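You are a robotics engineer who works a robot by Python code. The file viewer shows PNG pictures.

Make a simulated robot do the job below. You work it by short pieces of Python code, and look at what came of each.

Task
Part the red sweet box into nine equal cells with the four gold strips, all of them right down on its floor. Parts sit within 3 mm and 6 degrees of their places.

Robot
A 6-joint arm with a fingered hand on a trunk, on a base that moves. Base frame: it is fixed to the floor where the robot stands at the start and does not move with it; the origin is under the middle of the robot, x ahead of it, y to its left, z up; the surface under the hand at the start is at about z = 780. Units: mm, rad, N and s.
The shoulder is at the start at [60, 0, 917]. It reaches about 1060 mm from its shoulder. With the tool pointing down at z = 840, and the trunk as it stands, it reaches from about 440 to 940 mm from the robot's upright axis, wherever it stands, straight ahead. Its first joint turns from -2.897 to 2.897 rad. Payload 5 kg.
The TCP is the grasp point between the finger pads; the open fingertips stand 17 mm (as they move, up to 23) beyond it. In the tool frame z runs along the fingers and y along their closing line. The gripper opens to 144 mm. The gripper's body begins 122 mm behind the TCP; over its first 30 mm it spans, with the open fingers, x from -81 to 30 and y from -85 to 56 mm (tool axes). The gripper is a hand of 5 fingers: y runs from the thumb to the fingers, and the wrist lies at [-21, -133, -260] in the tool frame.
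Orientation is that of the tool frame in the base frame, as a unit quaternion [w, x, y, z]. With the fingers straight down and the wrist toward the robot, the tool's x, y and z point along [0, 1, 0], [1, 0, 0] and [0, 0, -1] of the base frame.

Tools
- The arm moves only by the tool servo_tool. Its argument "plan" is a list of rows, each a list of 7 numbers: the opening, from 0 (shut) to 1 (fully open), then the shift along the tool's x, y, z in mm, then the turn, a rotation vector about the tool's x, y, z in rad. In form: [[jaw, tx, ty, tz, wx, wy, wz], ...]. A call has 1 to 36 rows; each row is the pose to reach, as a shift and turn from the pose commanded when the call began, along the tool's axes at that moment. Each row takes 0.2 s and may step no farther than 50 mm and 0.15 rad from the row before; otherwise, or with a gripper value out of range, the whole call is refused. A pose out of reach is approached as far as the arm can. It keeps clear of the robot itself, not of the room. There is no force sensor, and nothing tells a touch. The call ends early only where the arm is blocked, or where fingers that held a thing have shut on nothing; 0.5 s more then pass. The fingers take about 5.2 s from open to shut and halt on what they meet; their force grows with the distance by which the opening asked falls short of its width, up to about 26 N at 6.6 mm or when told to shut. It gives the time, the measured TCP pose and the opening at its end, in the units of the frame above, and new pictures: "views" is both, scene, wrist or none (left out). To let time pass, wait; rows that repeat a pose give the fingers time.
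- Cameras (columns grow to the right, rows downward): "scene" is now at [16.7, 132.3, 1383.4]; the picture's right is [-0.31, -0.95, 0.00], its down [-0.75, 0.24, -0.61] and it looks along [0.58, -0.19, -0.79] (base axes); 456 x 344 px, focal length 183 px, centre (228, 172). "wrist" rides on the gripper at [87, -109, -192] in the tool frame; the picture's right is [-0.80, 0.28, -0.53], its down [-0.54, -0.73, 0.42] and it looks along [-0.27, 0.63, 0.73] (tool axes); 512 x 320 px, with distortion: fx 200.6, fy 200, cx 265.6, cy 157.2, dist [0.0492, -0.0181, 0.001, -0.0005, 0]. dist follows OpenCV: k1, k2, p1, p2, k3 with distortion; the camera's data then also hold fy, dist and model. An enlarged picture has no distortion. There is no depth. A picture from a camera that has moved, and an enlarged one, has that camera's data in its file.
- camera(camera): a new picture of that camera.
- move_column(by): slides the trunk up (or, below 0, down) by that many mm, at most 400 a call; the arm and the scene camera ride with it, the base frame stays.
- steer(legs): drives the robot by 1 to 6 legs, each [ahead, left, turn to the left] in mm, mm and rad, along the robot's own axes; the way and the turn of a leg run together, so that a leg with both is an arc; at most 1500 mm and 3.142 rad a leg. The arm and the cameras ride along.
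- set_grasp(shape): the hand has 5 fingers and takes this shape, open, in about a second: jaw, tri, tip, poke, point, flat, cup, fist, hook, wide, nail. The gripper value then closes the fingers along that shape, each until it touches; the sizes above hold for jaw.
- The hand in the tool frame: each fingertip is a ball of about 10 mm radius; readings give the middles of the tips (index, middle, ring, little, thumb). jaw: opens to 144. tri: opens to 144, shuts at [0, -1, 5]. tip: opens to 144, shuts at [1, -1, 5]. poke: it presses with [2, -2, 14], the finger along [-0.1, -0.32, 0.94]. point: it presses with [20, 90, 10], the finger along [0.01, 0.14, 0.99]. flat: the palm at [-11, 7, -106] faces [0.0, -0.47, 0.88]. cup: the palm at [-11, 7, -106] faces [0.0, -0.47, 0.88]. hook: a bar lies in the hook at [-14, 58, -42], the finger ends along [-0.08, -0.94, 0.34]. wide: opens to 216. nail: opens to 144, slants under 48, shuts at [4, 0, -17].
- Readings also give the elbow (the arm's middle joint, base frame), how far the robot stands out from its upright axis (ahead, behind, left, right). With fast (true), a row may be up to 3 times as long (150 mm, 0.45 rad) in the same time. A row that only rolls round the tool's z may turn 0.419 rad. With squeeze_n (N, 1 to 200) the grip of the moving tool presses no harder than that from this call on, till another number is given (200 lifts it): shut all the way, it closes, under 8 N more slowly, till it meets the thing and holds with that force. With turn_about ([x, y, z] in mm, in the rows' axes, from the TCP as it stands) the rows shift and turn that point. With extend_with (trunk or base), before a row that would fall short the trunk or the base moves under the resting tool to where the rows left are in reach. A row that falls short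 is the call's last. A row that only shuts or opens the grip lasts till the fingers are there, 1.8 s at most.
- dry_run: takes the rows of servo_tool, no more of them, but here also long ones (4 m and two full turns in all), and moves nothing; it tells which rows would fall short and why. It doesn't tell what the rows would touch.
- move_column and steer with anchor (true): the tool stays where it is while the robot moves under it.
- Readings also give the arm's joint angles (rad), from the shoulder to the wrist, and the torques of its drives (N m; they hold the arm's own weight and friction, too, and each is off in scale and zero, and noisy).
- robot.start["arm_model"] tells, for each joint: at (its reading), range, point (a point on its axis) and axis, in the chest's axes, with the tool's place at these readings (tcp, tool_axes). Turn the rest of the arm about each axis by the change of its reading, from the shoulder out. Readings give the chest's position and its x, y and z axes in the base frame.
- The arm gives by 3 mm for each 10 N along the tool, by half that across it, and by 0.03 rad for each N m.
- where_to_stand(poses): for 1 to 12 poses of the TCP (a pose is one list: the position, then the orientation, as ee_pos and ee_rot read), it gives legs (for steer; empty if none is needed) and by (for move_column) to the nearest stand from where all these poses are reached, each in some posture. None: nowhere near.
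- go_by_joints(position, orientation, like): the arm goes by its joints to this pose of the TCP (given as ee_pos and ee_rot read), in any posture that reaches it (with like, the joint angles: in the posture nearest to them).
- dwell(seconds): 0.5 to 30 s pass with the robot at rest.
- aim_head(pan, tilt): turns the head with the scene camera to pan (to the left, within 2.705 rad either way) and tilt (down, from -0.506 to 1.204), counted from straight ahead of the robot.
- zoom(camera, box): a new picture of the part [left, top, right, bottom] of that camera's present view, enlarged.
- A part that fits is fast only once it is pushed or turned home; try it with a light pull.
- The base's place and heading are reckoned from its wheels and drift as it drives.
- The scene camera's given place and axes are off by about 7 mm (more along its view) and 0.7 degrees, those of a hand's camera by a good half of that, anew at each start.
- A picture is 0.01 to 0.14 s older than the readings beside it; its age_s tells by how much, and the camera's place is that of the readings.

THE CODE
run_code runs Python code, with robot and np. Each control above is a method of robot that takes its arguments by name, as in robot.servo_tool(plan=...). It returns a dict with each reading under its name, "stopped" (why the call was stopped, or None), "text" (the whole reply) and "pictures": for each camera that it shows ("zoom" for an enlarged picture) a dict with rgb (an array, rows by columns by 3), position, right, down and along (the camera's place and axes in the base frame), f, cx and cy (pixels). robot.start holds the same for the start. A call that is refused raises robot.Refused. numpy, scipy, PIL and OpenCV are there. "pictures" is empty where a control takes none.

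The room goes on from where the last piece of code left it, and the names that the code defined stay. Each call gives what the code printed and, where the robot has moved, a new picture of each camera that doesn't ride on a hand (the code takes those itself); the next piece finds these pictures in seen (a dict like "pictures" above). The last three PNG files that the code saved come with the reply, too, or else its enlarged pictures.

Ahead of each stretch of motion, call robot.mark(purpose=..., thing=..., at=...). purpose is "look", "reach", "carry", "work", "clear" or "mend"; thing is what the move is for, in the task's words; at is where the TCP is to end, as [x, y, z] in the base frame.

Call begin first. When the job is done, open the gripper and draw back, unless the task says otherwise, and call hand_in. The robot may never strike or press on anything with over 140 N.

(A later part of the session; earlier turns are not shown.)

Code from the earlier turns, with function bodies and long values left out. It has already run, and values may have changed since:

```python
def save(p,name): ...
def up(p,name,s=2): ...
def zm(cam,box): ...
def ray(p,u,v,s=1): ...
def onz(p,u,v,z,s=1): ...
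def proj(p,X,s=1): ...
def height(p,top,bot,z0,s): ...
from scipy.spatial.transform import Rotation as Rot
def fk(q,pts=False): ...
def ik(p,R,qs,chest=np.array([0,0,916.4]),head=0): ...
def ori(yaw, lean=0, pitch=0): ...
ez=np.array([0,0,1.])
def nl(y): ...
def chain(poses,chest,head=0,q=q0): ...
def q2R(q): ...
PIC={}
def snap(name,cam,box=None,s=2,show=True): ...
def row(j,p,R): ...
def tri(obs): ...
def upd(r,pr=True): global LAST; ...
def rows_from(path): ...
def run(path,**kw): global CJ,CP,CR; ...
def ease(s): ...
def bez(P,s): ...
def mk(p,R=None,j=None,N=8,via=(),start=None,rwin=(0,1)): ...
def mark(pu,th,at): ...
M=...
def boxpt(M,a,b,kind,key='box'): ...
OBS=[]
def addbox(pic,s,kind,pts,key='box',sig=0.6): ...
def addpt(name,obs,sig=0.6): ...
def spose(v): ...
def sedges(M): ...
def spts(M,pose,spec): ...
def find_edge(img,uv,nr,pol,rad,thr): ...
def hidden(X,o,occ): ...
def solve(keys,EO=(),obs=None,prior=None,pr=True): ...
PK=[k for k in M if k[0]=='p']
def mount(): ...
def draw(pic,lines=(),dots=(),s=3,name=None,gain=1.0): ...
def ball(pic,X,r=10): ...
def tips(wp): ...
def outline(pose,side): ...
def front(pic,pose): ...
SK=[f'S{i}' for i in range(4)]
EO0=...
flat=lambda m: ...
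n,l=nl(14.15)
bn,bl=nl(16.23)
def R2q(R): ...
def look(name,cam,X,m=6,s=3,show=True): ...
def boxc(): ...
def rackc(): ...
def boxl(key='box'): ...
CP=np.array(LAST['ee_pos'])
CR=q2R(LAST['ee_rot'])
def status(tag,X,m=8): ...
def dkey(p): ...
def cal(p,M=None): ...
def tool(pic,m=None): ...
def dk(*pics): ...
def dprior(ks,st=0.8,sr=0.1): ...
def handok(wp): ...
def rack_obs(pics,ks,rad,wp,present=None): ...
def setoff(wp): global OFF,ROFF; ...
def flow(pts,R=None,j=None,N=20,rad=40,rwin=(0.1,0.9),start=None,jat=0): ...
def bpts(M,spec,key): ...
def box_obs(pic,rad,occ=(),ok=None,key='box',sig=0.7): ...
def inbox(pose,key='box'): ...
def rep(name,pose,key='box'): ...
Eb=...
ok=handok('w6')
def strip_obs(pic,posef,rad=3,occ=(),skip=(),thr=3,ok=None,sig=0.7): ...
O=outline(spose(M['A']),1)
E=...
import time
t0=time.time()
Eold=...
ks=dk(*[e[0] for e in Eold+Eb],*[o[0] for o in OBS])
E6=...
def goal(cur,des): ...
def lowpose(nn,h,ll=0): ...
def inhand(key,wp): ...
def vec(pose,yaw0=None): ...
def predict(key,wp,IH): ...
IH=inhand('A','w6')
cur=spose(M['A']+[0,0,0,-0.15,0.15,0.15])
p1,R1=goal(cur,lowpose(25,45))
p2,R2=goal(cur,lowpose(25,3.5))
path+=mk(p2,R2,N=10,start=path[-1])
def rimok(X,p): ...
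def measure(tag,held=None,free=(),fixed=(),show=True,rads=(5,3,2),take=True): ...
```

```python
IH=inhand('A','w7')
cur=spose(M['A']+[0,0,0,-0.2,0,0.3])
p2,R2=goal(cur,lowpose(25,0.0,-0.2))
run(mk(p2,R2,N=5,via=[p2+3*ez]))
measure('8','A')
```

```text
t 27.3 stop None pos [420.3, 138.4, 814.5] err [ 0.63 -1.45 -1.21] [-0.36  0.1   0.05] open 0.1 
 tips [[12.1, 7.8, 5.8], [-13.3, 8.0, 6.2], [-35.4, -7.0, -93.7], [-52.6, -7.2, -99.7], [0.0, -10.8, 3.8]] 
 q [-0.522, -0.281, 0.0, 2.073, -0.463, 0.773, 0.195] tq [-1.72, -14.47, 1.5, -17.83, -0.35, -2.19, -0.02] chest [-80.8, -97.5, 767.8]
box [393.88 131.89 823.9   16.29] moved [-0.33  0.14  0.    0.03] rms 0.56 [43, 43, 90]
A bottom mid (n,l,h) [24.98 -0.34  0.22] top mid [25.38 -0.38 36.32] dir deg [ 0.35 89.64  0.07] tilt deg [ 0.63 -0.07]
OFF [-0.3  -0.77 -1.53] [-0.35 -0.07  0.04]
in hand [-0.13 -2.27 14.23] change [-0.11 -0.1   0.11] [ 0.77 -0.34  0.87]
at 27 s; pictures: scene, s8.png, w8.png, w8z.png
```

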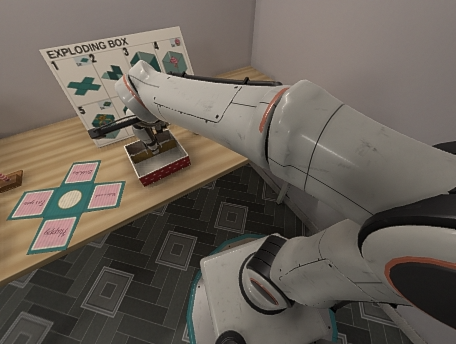

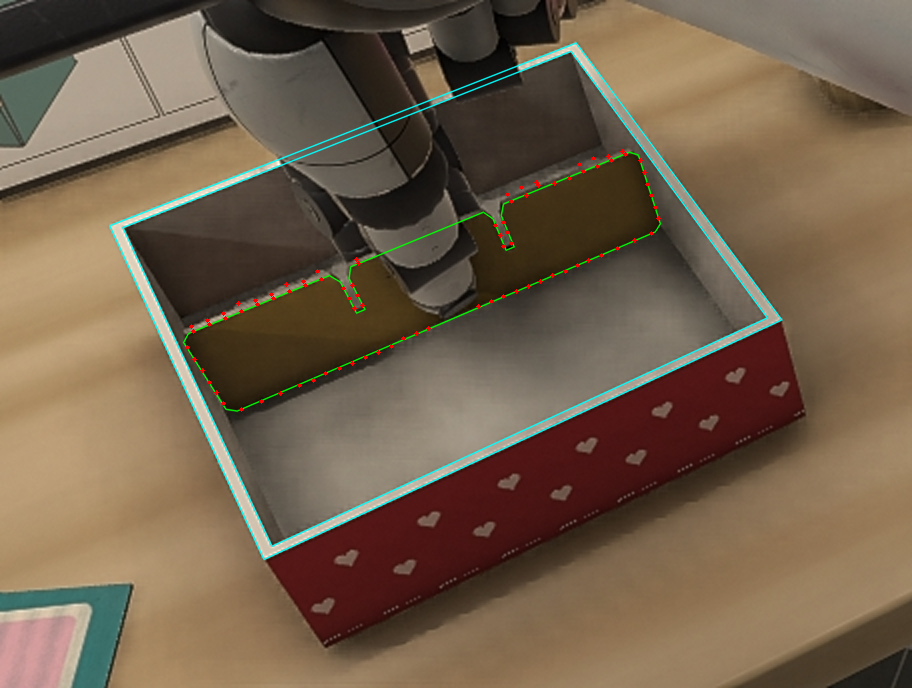

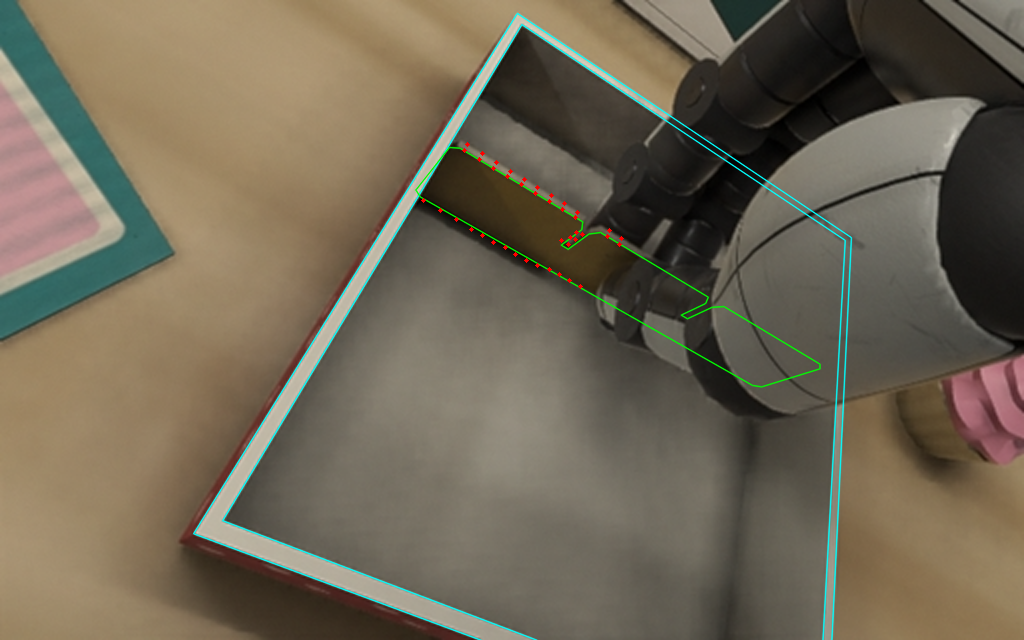

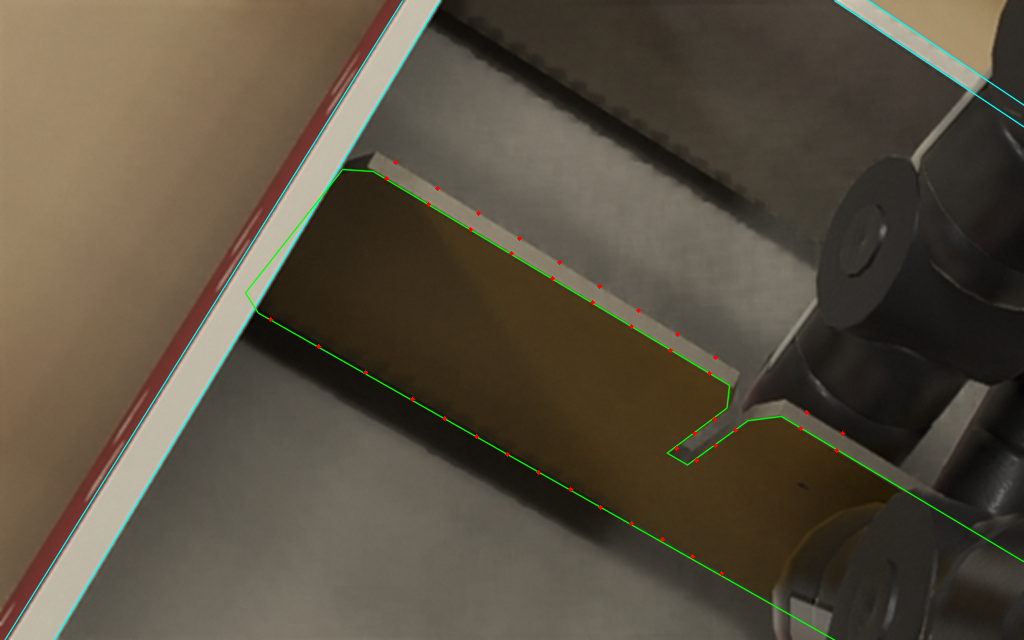

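```python
IH_A=inhand('A','w8');print('cmd',CP,np.degrees(Rot.from_matrix(ori(16.3).T@CR).as_rotvec()));CP_A,CR_A=CP.copy(),CR.copy()
mark('clear','first gold strip',CP+60*ez)
run([(0.095,CP,CR)])
measure('9',None,['A'],show=False)
for k in('w9z','s9'): draw(k,[(front(k,spose(M['A'])),(0,255,0))],s=2,gain=1.3)
```

```text
cmd [419.67 139.85 815.71] [-3.51  0.09  0.47]
t 28.8 stop None pos [420.1, 138.3, 814.0] err [ 0.43 -1.55 -1.71] [-0.43  0.    0.05] open 11.5 
 tips [[13.1, 16.8, 5.7], [-13.1, 15.8, 6.0], [-35.2, -10.6, -80.0], [-52.1, -10.5, -91.2], [0.0, -18.4, 4.4]] 
 q [-0.522, -0.281, 0.0, 2.075, -0.463, 0.771, 0.195] tq [-1.34, -14.58, 0.93, -18.47, -0.36, -2.45, 0.03] chest [-80.8, -97.5, 767.8]
box [394.03 131.95 823.9   16.3 ] moved [0.15 0.06 0.   0.02] rms 0.59 [48, 48, 84]
A bottom mid (n,l,h) [25.01 -0.36  0.19] top mid [25.37 -0.39 36.29] dir deg [ 0.43 89.56  0.03] tilt deg [ 0.57 -0.04]
OFF [-0.48 -0.82 -1.99] [-0.34 -0.07  0.02]
at 29 s; pictures: scene, w9z.png, s9.png
```

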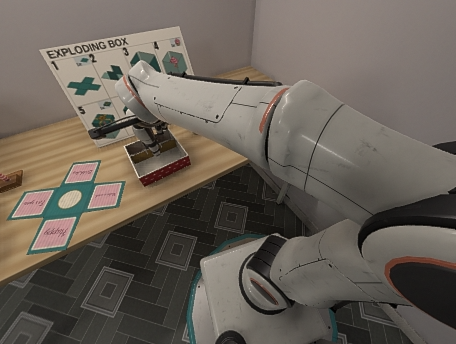

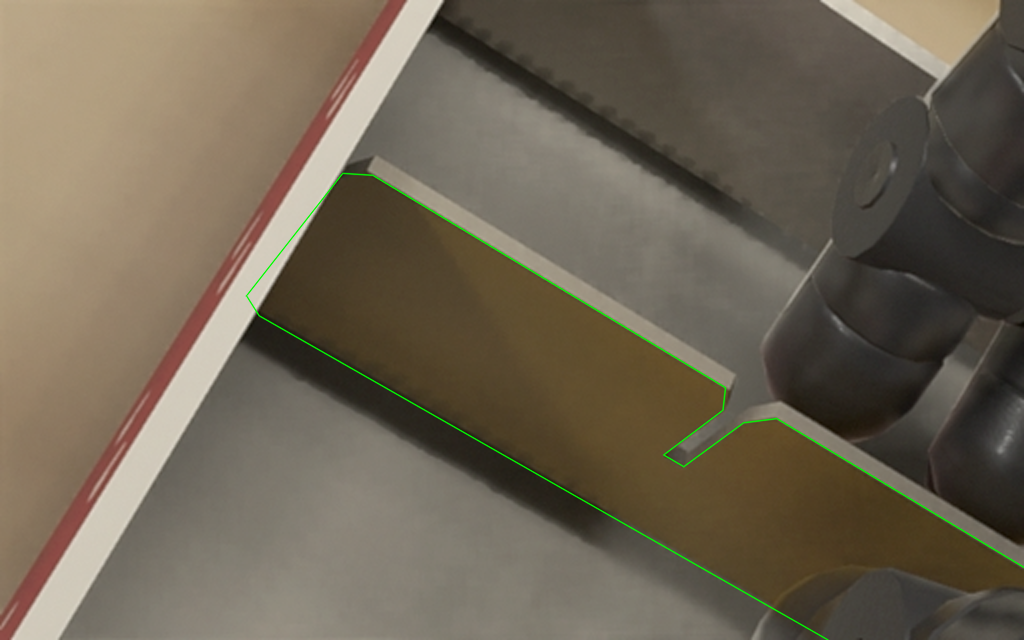

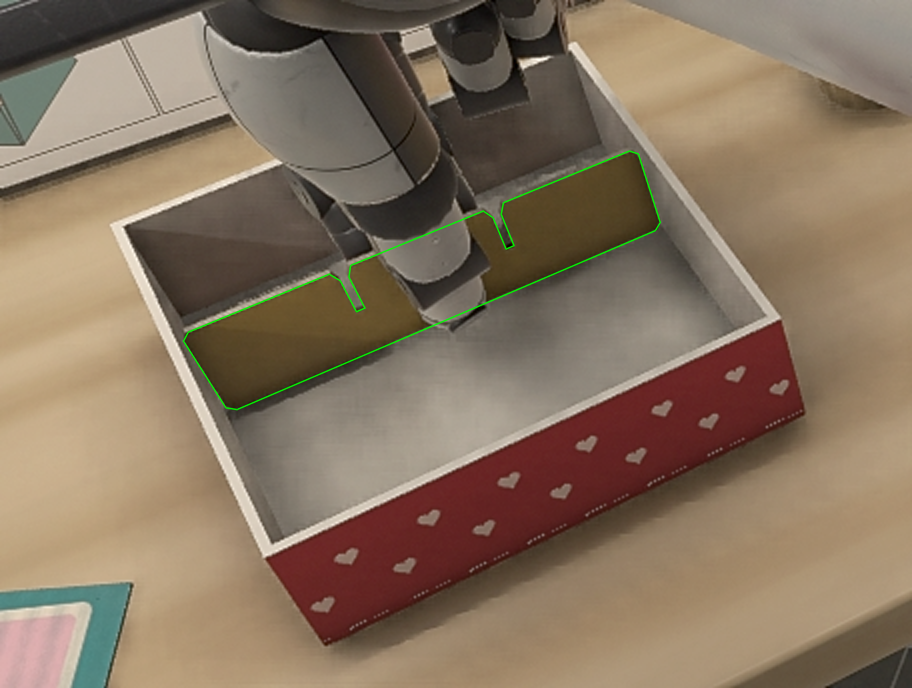

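```python
G=np.r_[M['S2'][:2],817.5]
OFFR=np.array([-0.8,-1.2,-0.6])
tgt=G+26*ez+3*n-OFFR
mark('reach','second gold strip',G)
run(flow([CP+72*ez,np.r_[(G-95*n+20*l)[:2],888],np.r_[tgt[:2],880],tgt],ori(14.4,0,-3.6),0.095,N=20,rad=[40,90,30],rwin=(0.3,0.9)))
status('10',np.r_[outline(spose(M['S2']),1),outline(spose(M['S0']),1),[CP+20*ez]])
ks=dk('w10','s10');m0={k:M[k].copy() for k in SK}
for rad in(5,2):
    E=rack_obs(('w10','s10'),SK[:3],rad,'w10');solve(ks+SK[:3],E,[],lambda m:np.r_[dprior(ks,0.7,0.08)(m),np.concatenate([(m[k]-m0[k])/[1,1,.2,.5,1.5,.1] for k in SK])],pr=rad==2)
for k in SK[:3]: print(k,M[k]-m0[k])
setoff('w10')
for pic in('s10','w10'): draw(pic,[(front(pic,spose(M[k])),(0,255,0)) for k in SK[:3]]+[(ball(pic,X),(0,255,255)) for X in tips('w10')[[0,1,4]]],[proj(cal(PIC[pic]),M[k])[0] for k in PK],s=2,gain=1.3)
```

```text
t 33.8 stop None pos [651.3, -176.2, 843.4] err [ 0.15 -1.24 -0.7 ] [-0.23 -0.08  0.09] open 12.0 
 tips [[13.1, 16.8, 5.7], [-12.7, 16.1, 5.4], [-34.6, -10.1, -79.4], [-50.5, -12.0, -88.2], [0.0, -18.4, 4.4]] 
 q [0.251, 0.279, 0.0, 1.393, 0.154, 1.011, -0.946] tq [-1.78, -27.35, 1.74, -18.12, 1.56, -1.49, 0.09] chest [-79.7, -98.5, 767.3]
cam-tool err [-0.7  -0.8  -2.49] [-0.2  -0.03  0.08]
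rms 0.65 med 0.16 448
d_scene_33.8 [-0.19  0.1   0.06 -0.02  0.01 -0.  ] +- [0.64 0.61 0.6  0.06 0.05 0.05]
d_wrist_33.8 [-0.33 -0.86  0.71 -0.03 -0.02  0.  ] +- [0.48 0.52 0.39 0.08 0.08 0.07]
S0 [ 577.65 -194.14  803.32   14.26    0.68   -0.09] +- [0.48 0.52 0.15 0.08 0.2  0.09]
S1 [ 612.77 -185.44  803.25   14.25    0.31   -0.08] +- [0.49 0.52 0.14 0.1  0.28 0.09]
S2 [ 648.   -176.55  803.19   14.24   -0.39   -0.04] +- [0.52 0.53 0.17 0.15 0.33 0.09]
S0 [ 0.15  0.32  0.06  0.16  0.74 -0.07]
S1 [ 0.37  0.28 -0.04  0.11  0.12 -0.03]
S2 [ 0.56  0.35 -0.06  0.11 -0.43  0.01]
OFF [-1.03 -1.66 -1.78] [-0.22 -0.06  0.07]
at 34 s; pictures: scene, s10.png, w10.png
```

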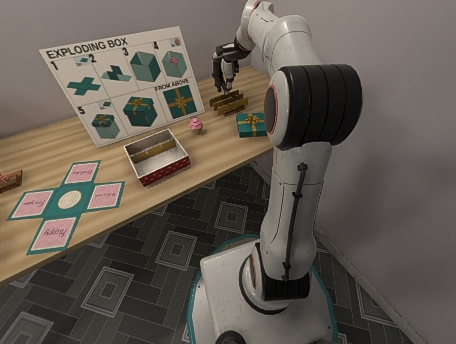

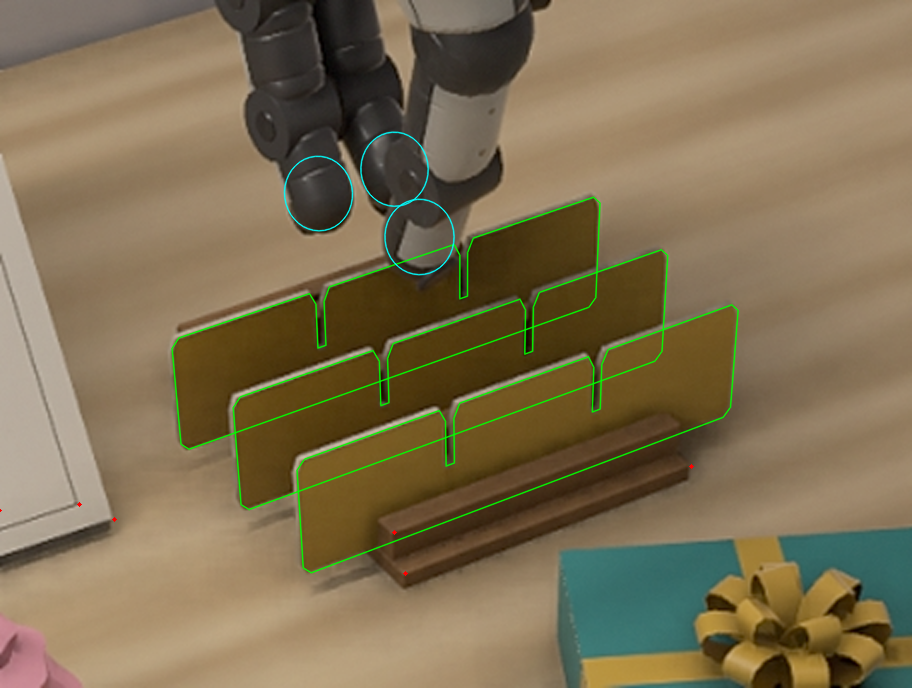

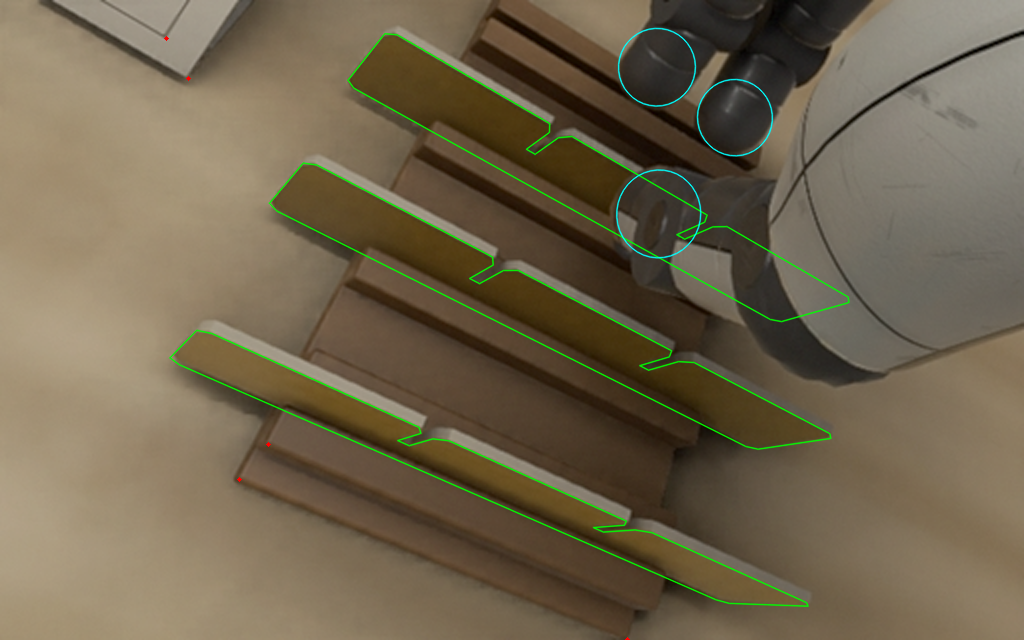

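```python
G=np.r_[M['S2'][:2],817.5]
tgt=G+1.3*n-OFF+[0,0,-0.5];Rt=ori(14.35,0,-3.6)
path=mk(tgt,Rt,N=6,via=[tgt+22*ez+1.5*n]);path+=[(0,tgt,Rt)]
run(path,squeeze_n=10)
look('w11','wrist',np.r_[outline(spose(M['S2']),1),outline(spose(M['S0']),1)],8,show=False)
BC=np.r_[M['box'][:2],0];bn,bl=nl(M['box'][3])
tgt=CP_A-50*bn+49*ez+0.3*bl
mark('carry','second gold strip',BC-24*bn+814*ez)
run(flow([CP+80*ez,CP+80*ez-110*n,tgt+34*ez,tgt],CR_A,N=24,rad=[40,80,30],rwin=(0.3,0.9)))
IH=IH_A;M['B']=M['A']+np.r_[-50*bn+49*ez,0,0,0]
measure('12','B',['A'])
```

```text
t 36.2 stop None pos [650.7, -176.0, 817.6] err [ 0.41 -1.44 -1.18] [-0.16  0.02  0.04] open 0.1 
 tips [[13.7, 8.2, 6.0], [-13.1, 8.8, 6.3], [-34.6, -10.1, -79.4], [-50.5, -12.0, -88.2], [0.5, -11.6, 3.7]] 
 q [0.253, 0.279, 0.0, 1.452, 0.195, 0.948, -0.962] tq [-1.39, -27.58, 1.51, -18.14, 1.54, -1.35, 0.03] chest [-79.7, -98.5, 767.3]
t 41.9 stop None pos [371.6, 123.2, 863.0] err [-0.   -2.9  -1.71] [-0.39 -0.32  0.04] open 0.1 
 tips [[13.5, 5.6, 6.5], [-12.6, 6.7, 5.4], [-36.2, -7.1, -87.4], [-52.0, -10.0, -95.0], [0.2, -9.2, 2.5]] 
 q [-0.562, -0.429, 0.0, 2.073, -0.513, 0.96, 0.145] tq [-0.36, -10.74, 2.06, -18.39, -0.42, -2.36, -0.01] chest [-80.6, -98.3, 767.3]
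box [394.52 131.89 823.9   16.31] moved [ 0.49 -0.06  0.    0.01] rms 0.52 [6, 4, 58, 21, 21, 0]
B bottom mid (n,l,h) [-11.17  -0.02  33.62] top mid [-8.91  1.46 69.62] dir deg [ 2.75 86.27 -2.51] tilt deg [3.59 2.34]
A bottom mid (n,l,h) [24.5  -0.15  0.11] top mid [25.26 -0.2  36.21] dir deg [ 0.63 89.37  0.06] tilt deg [ 1.21 -0.08]
OFF [-0.92 -1.71 -2.2 ] [-0.3  -0.13  0.13]
in hand [ 1.39 12.95 30.26] change [ 1.51 15.21 16.03] [ 2.84 -2.63  2.17]
at 42 s; pictures: scene, s12.png, w12.png, w12z.png
```

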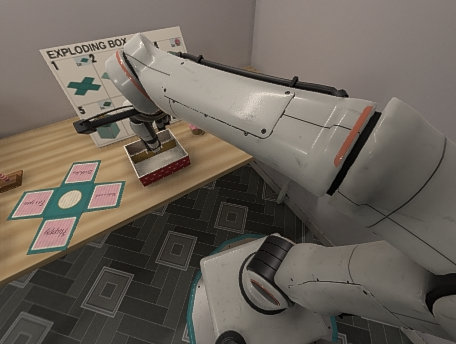

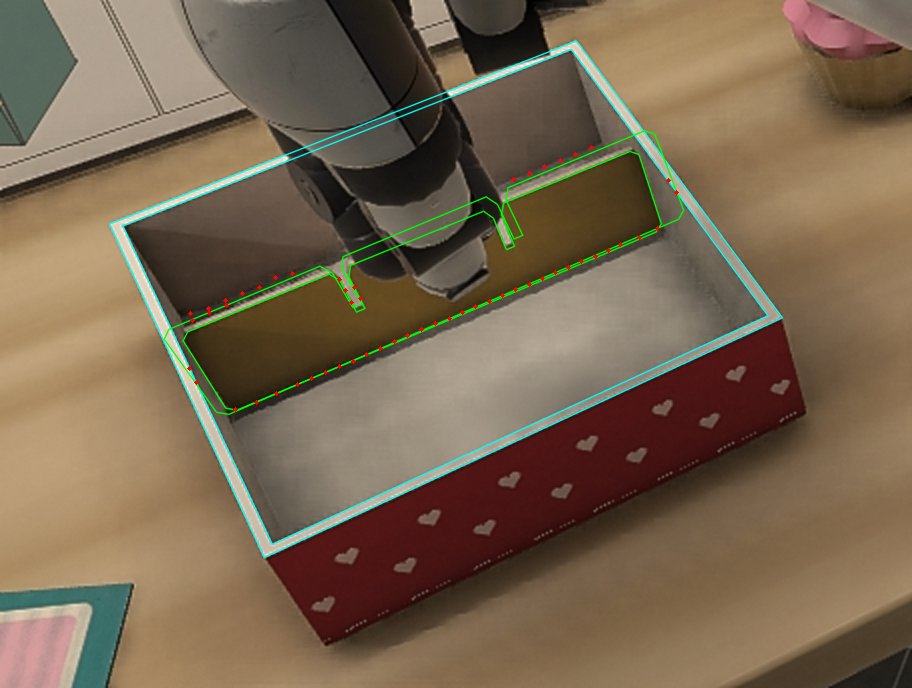

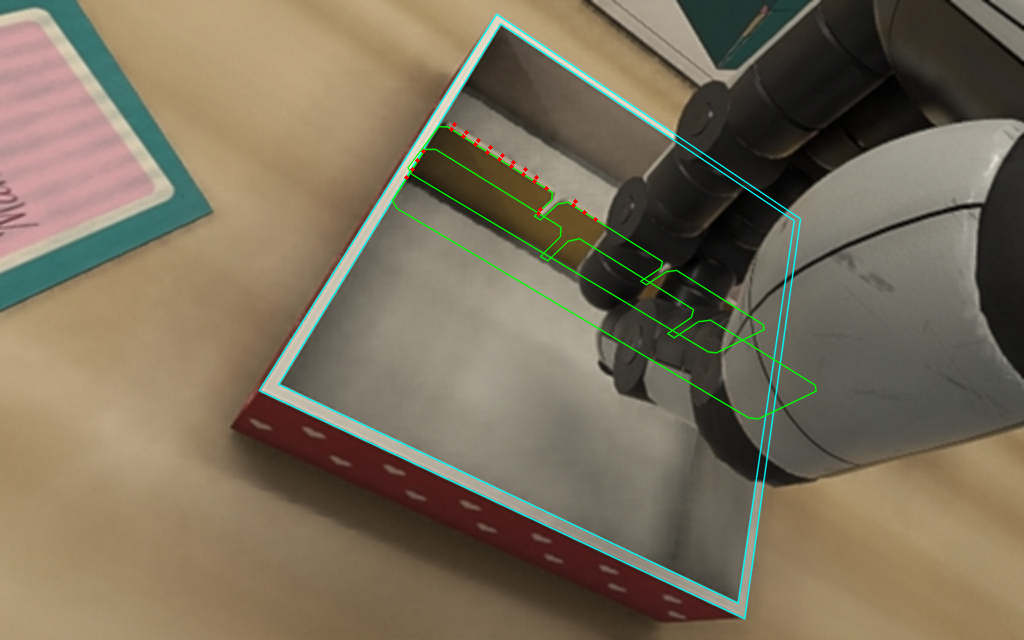

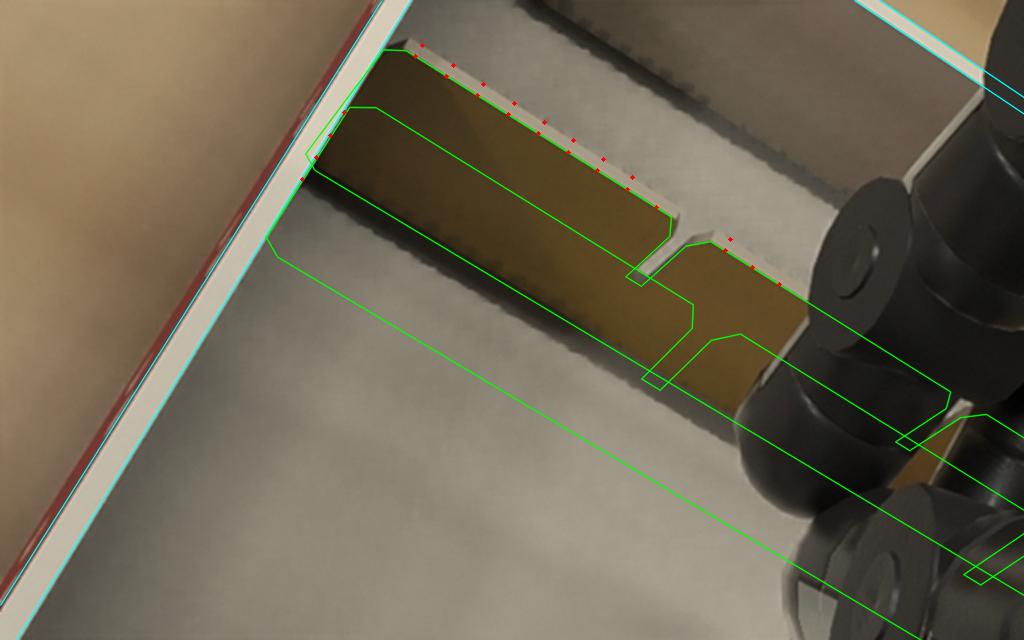

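```python
draw('w11',[(front('w11',spose(M[k])),(0,255,0)) for k in SK[:3]],s=3,gain=1.3)
snap('s12all','scene',[120,70,290,200],s=3)
snap('w12all','wrist',s=3);
```

```text
at 42 s; pictures: w11.png, s12all.png, w12all.png
```

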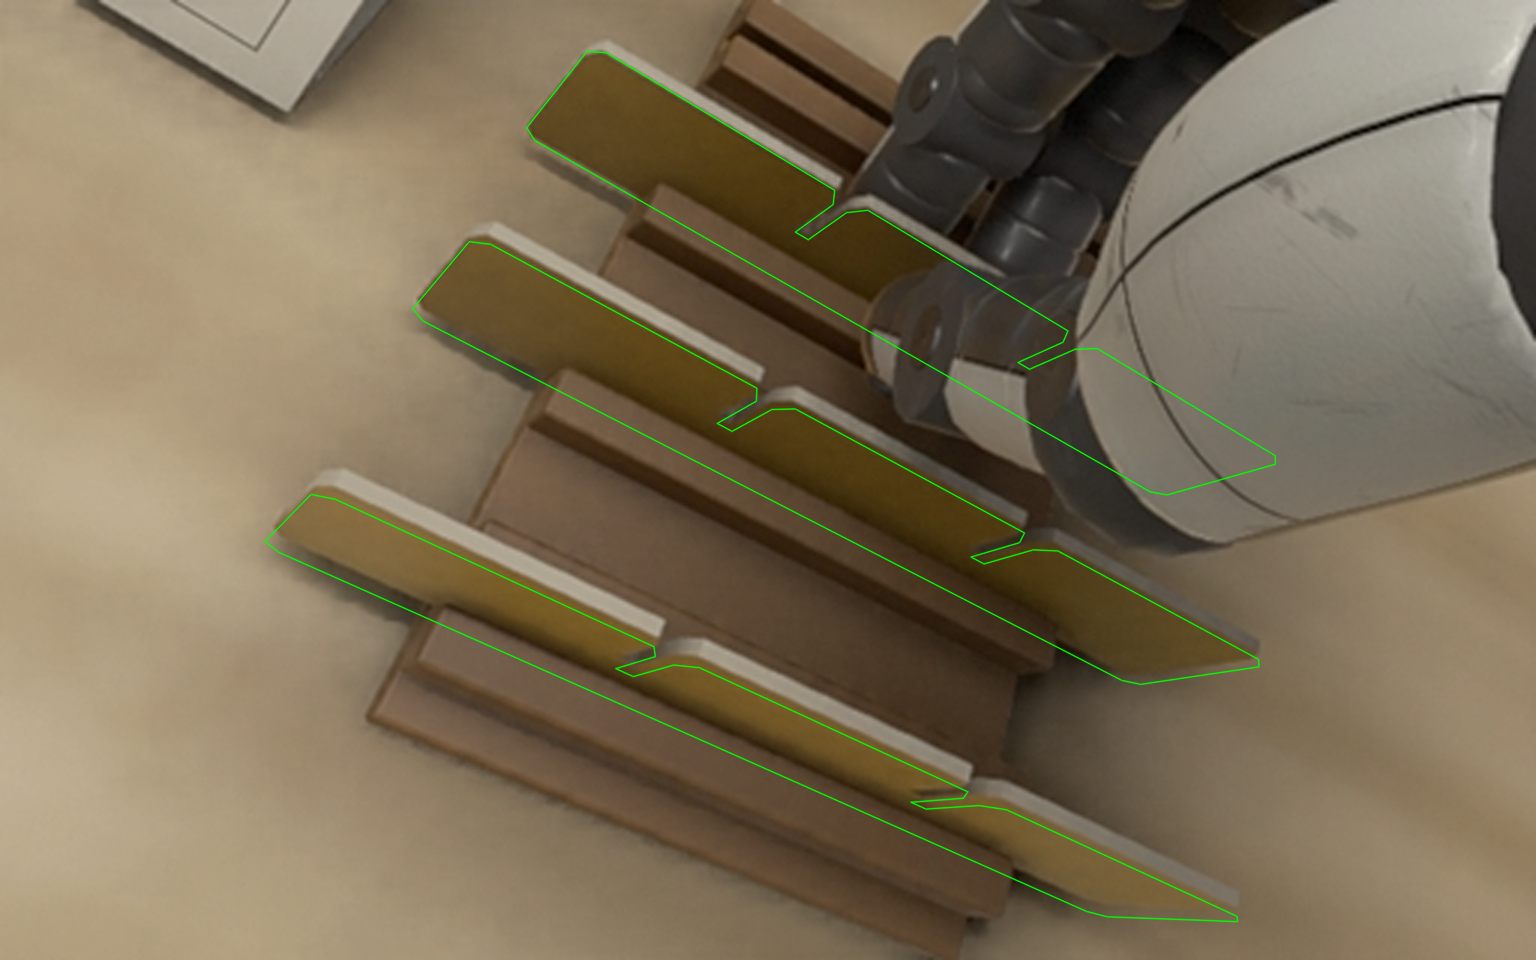

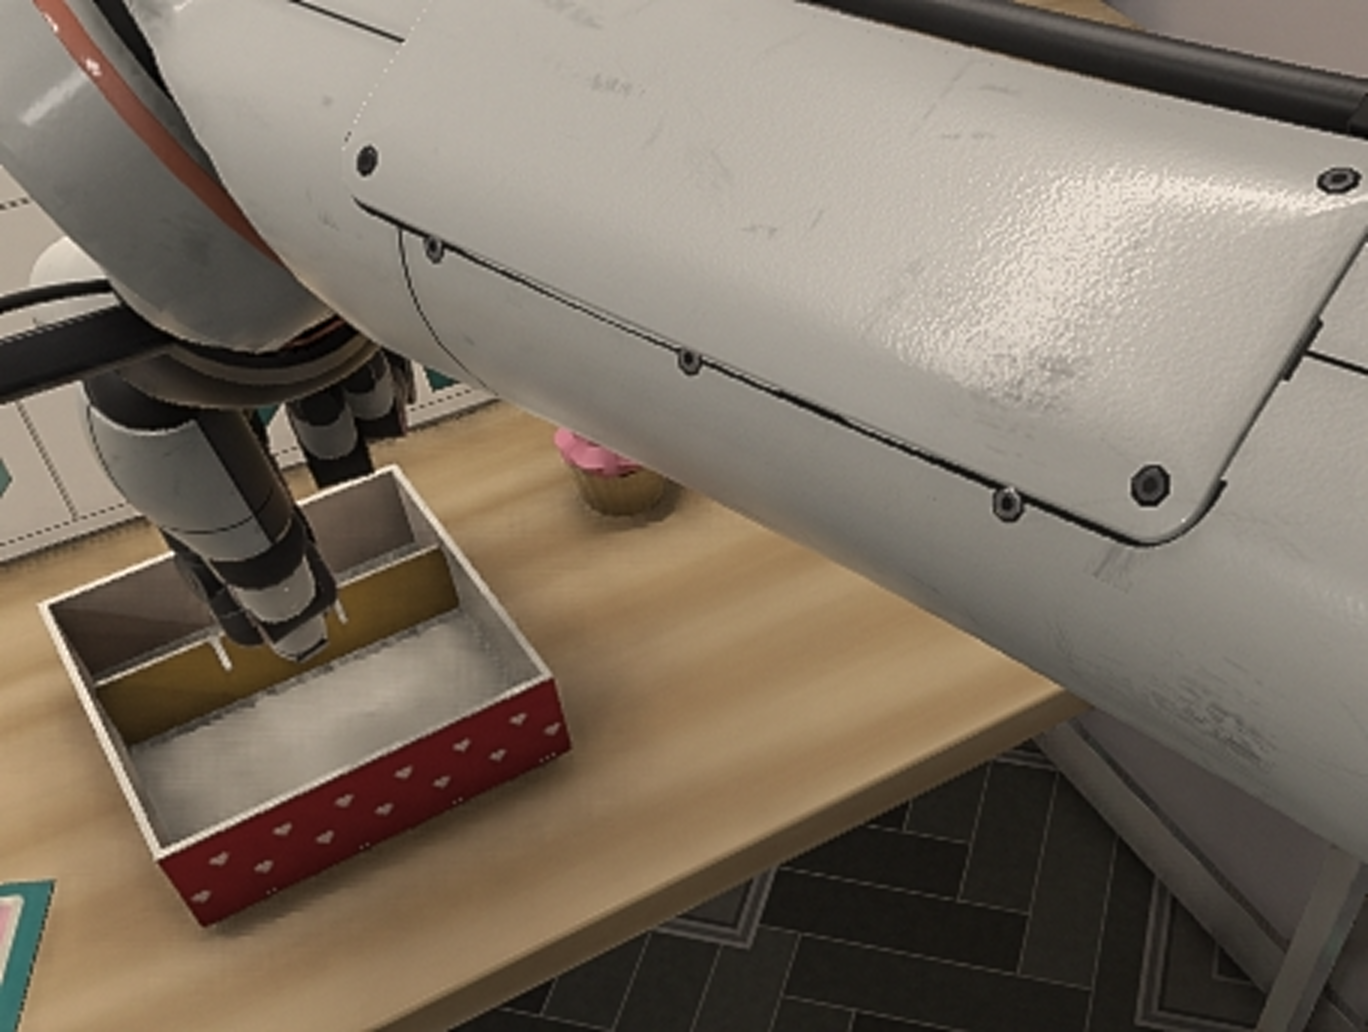

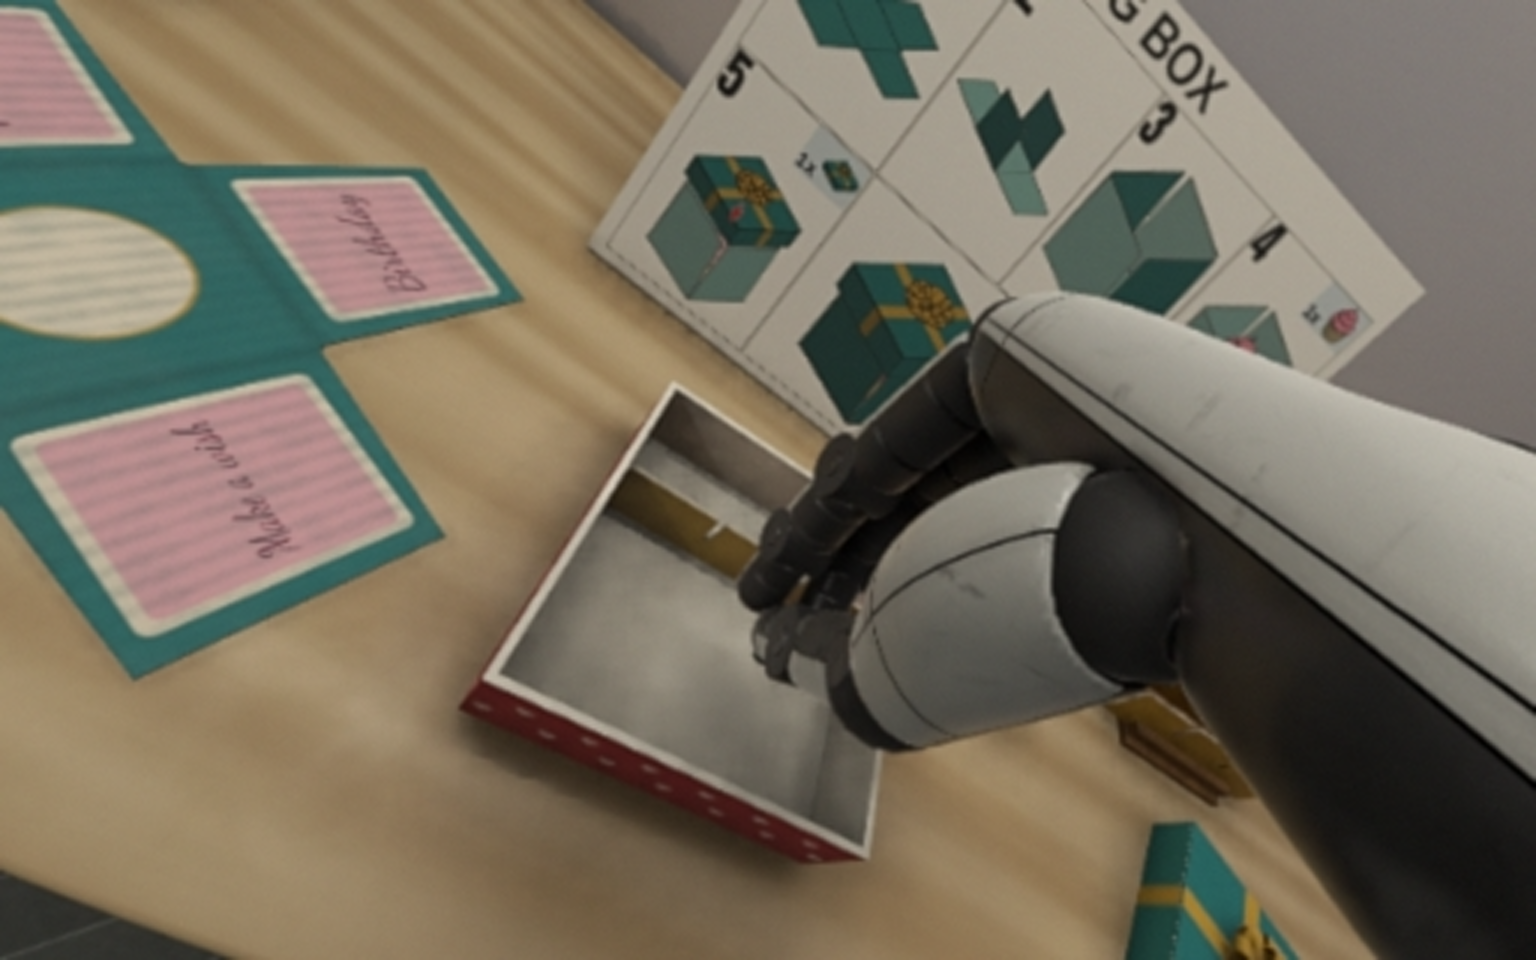

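```python
M['A'][4]=0.3
tgt=G+50*ez+3*n-OFFR
mark('mend','second gold strip',tgt)
run(flow([CP+30*ez-15*bl,np.r_[(G-95*n+20*l)[:2],895],np.r_[tgt[:2],890],tgt],ori(14.4,0,-3.6),0.095,N=18,rad=[25,90,20],rwin=(0.2,0.9)))
status('13',np.r_[rackc(),[CP+20*ez]],14)
for pic in('s13','w13'): draw(pic,[(front(pic,spose(M[k])),(0,255,0)) for k in SK[:3]],[proj(cal(PIC[pic]),M[k])[0] for k in PK],s=3,gain=1.3)
```

```text
t 46.5 stop None pos [651.6, -176.3, 866.0] err [-0.1  -1.69 -2.1 ] [-0.32 -0.   -0.07] open 13.8 
 tips [[11.8, 17.2, 4.6], [-12.0, 16.8, 6.1], [-34.5, -10.5, -79.5], [-51.7, -12.9, -88.2], [-0.6, -18.0, 4.6]] 
 q [0.253, 0.284, 0.0, 1.326, 0.117, 1.08, -0.941] tq [-1.62, -28.12, 0.98, -18.02, 1.45, -1.35, 0.07] chest [-80.3, -99.1, 766.8]
cam-tool err [ 1.09 -1.86 -1.02] [-0.36  0.02 -0.02]
at 47 s; pictures: scene, s13.png, w13.png
```

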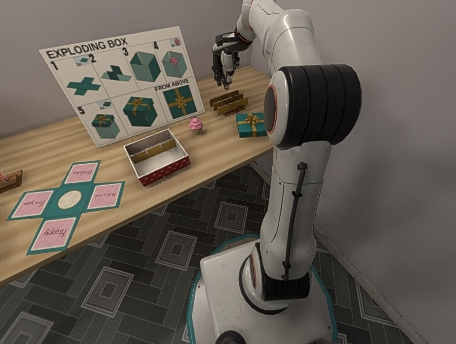

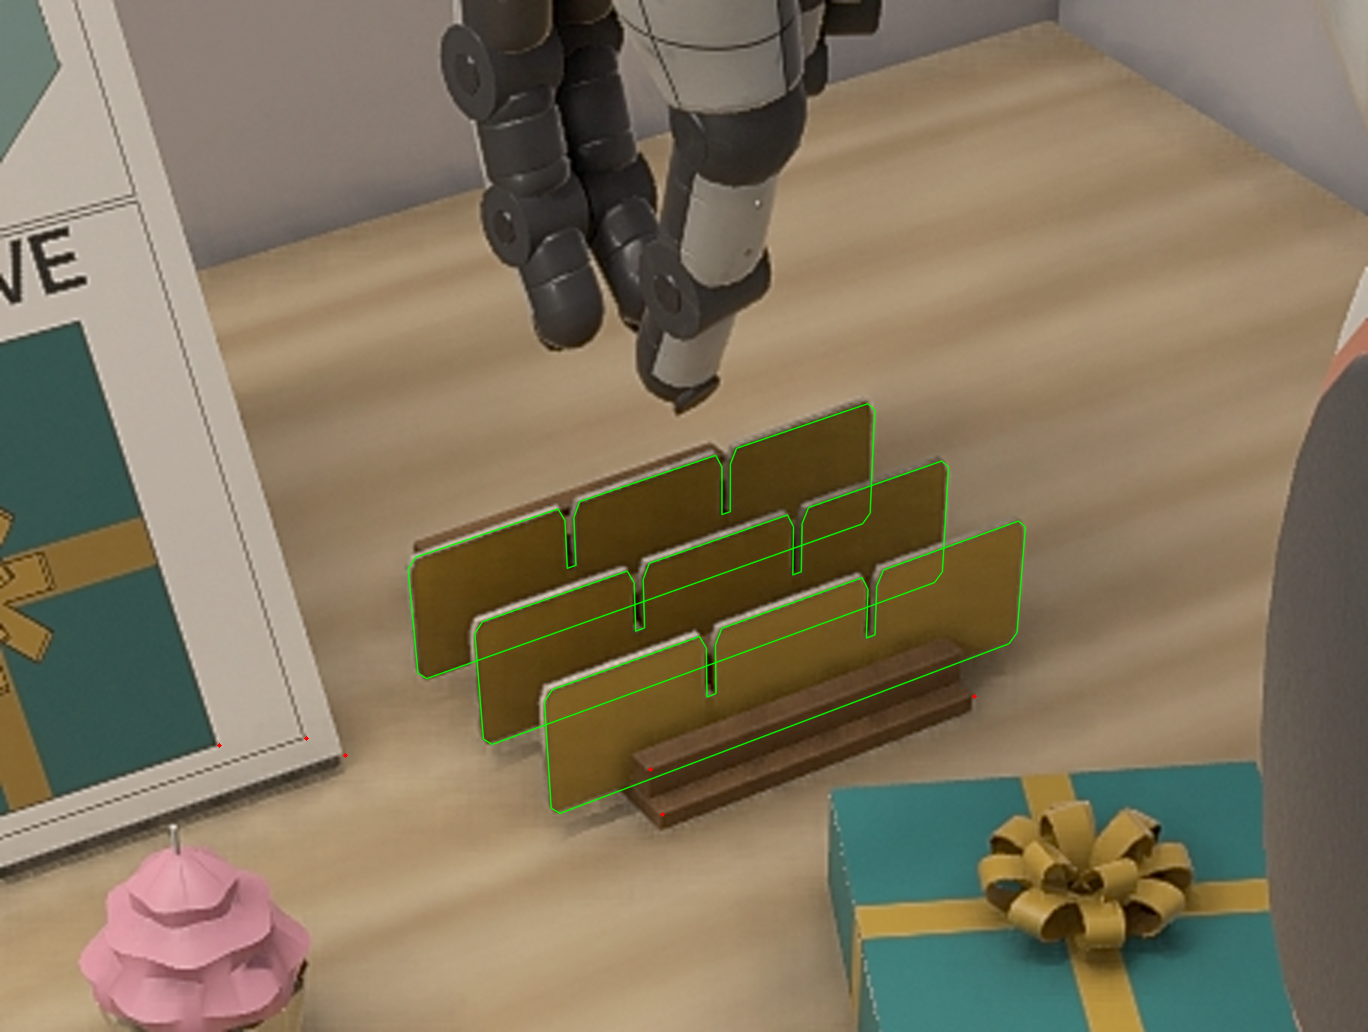

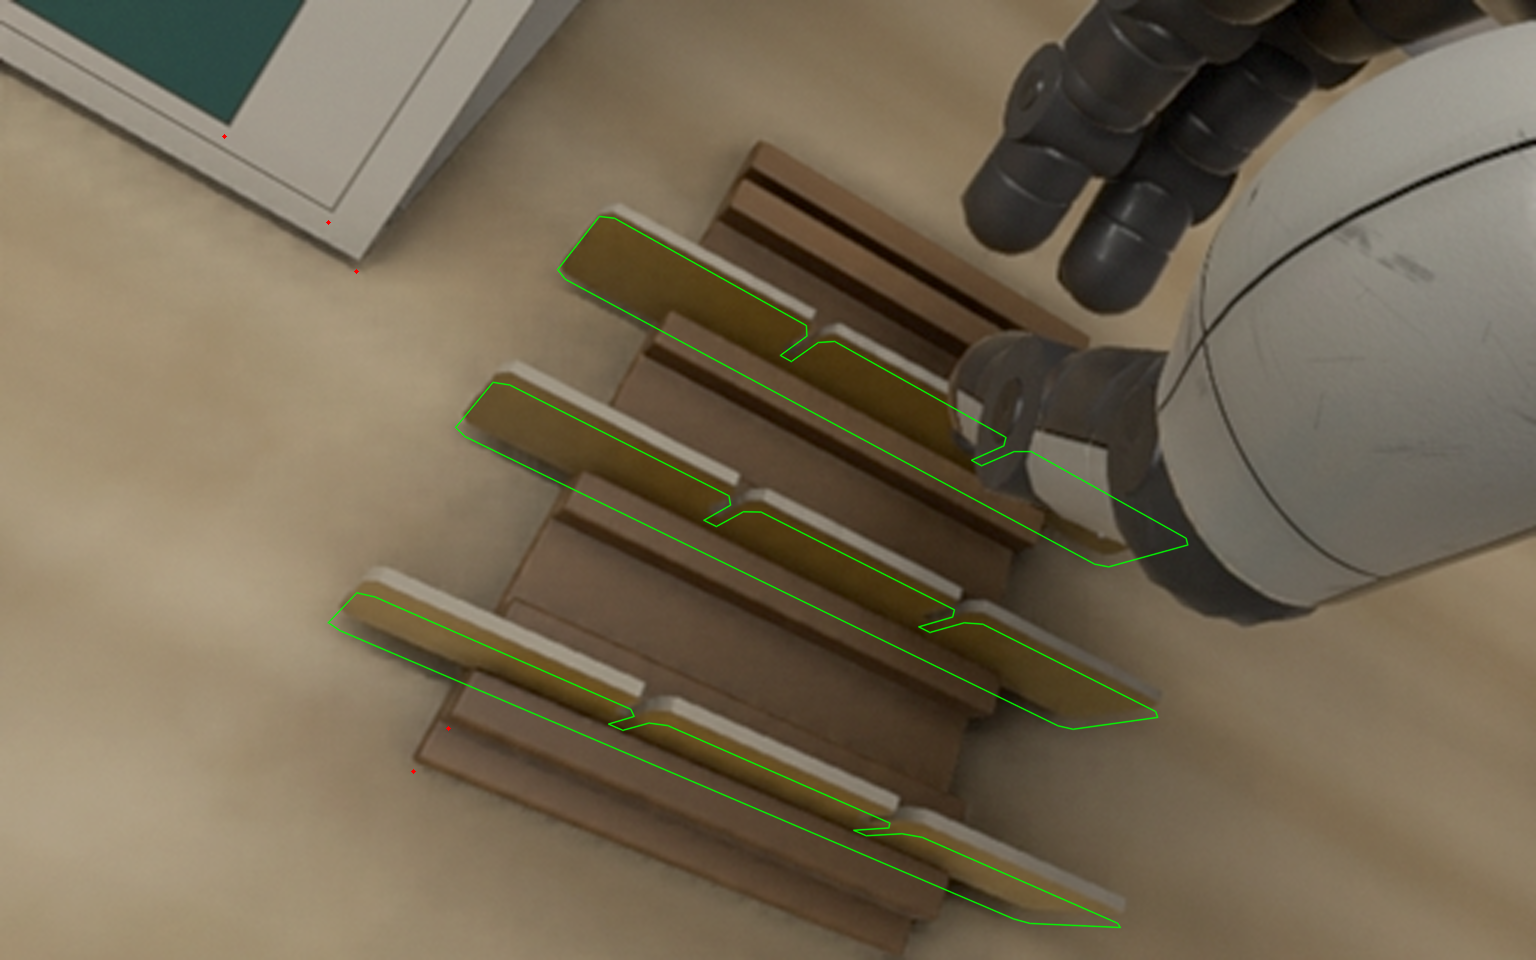

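```python
def rackfit(tag,keys,free=None,rads=(7,4,2),show=False):
    w,s='w'+tag,'s'+tag;ks=dk(w,s);free=keys if free is None else free;m0={k:M[k].copy() for k in keys}
    for i,rad in enumerate(rads):
        E=rack_obs((w,s),keys,rad,w);solve(ks+(free if i else []),E,[],lambda m:np.r_[dprior(ks,0.7,0.08)(m),np.concatenate([(m[k]-m0[k])/[.5,.5,.2,.5,1.5,.1] for k in keys])],pr=False)
    for k in free: print(k,M[k],M[k]-m0[k])
    setoff(w)
    if show:
        for pic in(s,w): draw(pic,[(front(pic,spose(M[k])),(0,255,0)) for k in keys]+[(ball(pic,X),(0,255,255)) for X in tips(w)[[0,1,4]]],s=2,gain=1.3)
rackfit('13',SK[:3])
G=np.r_[M['S2'][:2],817]
tgt=G+1.3*n-OFF;Rt=ori(14.35,0,-3.6)
mark('reach','second gold strip',G)
path=mk(tgt,Rt,N=8,via=[tgt+22*ez+1.5*n]);path+=[(0,tgt,Rt)]*3
run(path,squeeze_n=10)
def gripview(name): return snap(name,'wrist',[215,172,305,229],s=2)
gripview('w14g');
```

```text
S0 [ 577.7  -193.99  803.33   14.22    0.71   -0.1 ] [ 0.06  0.16  0.01 -0.04  0.03 -0.01]
S1 [ 612.73 -185.3   803.23   14.24    1.     -0.09] [-0.04  0.14 -0.02 -0.    0.69 -0.01]
S2 [ 648.28 -176.61  803.19   15.1    -0.36    0.  ] [ 0.28 -0.07  0.    0.86  0.02  0.04]
OFF [-0.64 -2.45 -0.92] [-0.38  0.   -0.03]
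t 50.3 stop None pos [650.6, -174.7, 817.8] err [ 0.43 -0.86 -0.12] [-0.16  0.02 -0.12] open 0.3 
 tips [[11.9, 9.5, 5.1], [-12.7, 9.0, 4.4], [-34.9, -8.6, -89.7], [-51.4, -9.0, -98.2], [0.1, -9.7, 4.6]] 
 q [0.251, 0.283, 0.0, 1.452, 0.199, 0.946, -0.965] tq [-1.99, -27.39, 1.43, -18.39, 1.48, -1.35, 0.04] chest [-80.3, -99.1, 766.8]
at 50 s; pictures: scene, w14g.png
```

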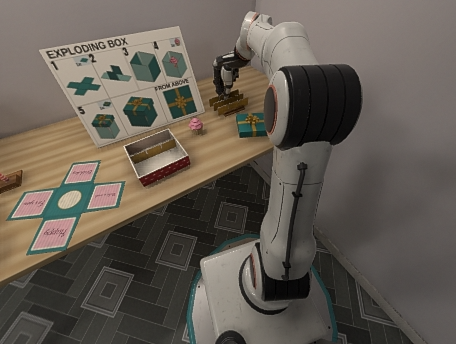

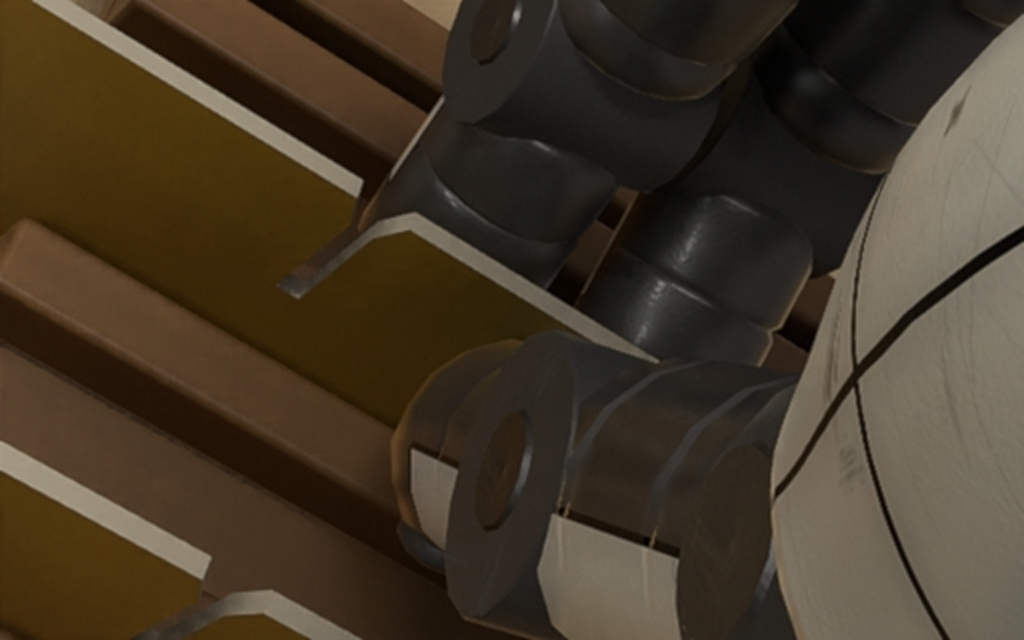

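```python
mark('carry','second gold strip',BC-24*bn+814*ez)
run(mk(CP+16*ez,N=4))
gripview('w15g');look('s15','scene',rackc(),10,s=2);
```

```text
t 51.4 stop None pos [648.8, -174.5, 833.1] err [-1.37 -0.66 -0.82] [-0.32  0.   -0.12] open 0.3 
 tips [[11.9, 9.5, 5.1], [-12.7, 9.0, 4.4], [-35.8, -6.7, -93.3], [-53.0, -8.1, -99.5], [0.1, -9.7, 4.6]] 
 q [0.251, 0.276, 0.0, 1.419, 0.173, 0.986, -0.955] tq [-1.73, -26.9, 0.81, -18.71, 1.38, -1.35, 0.06] chest [-80.3, -99.1, 766.8]
at 51 s; pictures: scene, w15g.png, s15.png
```

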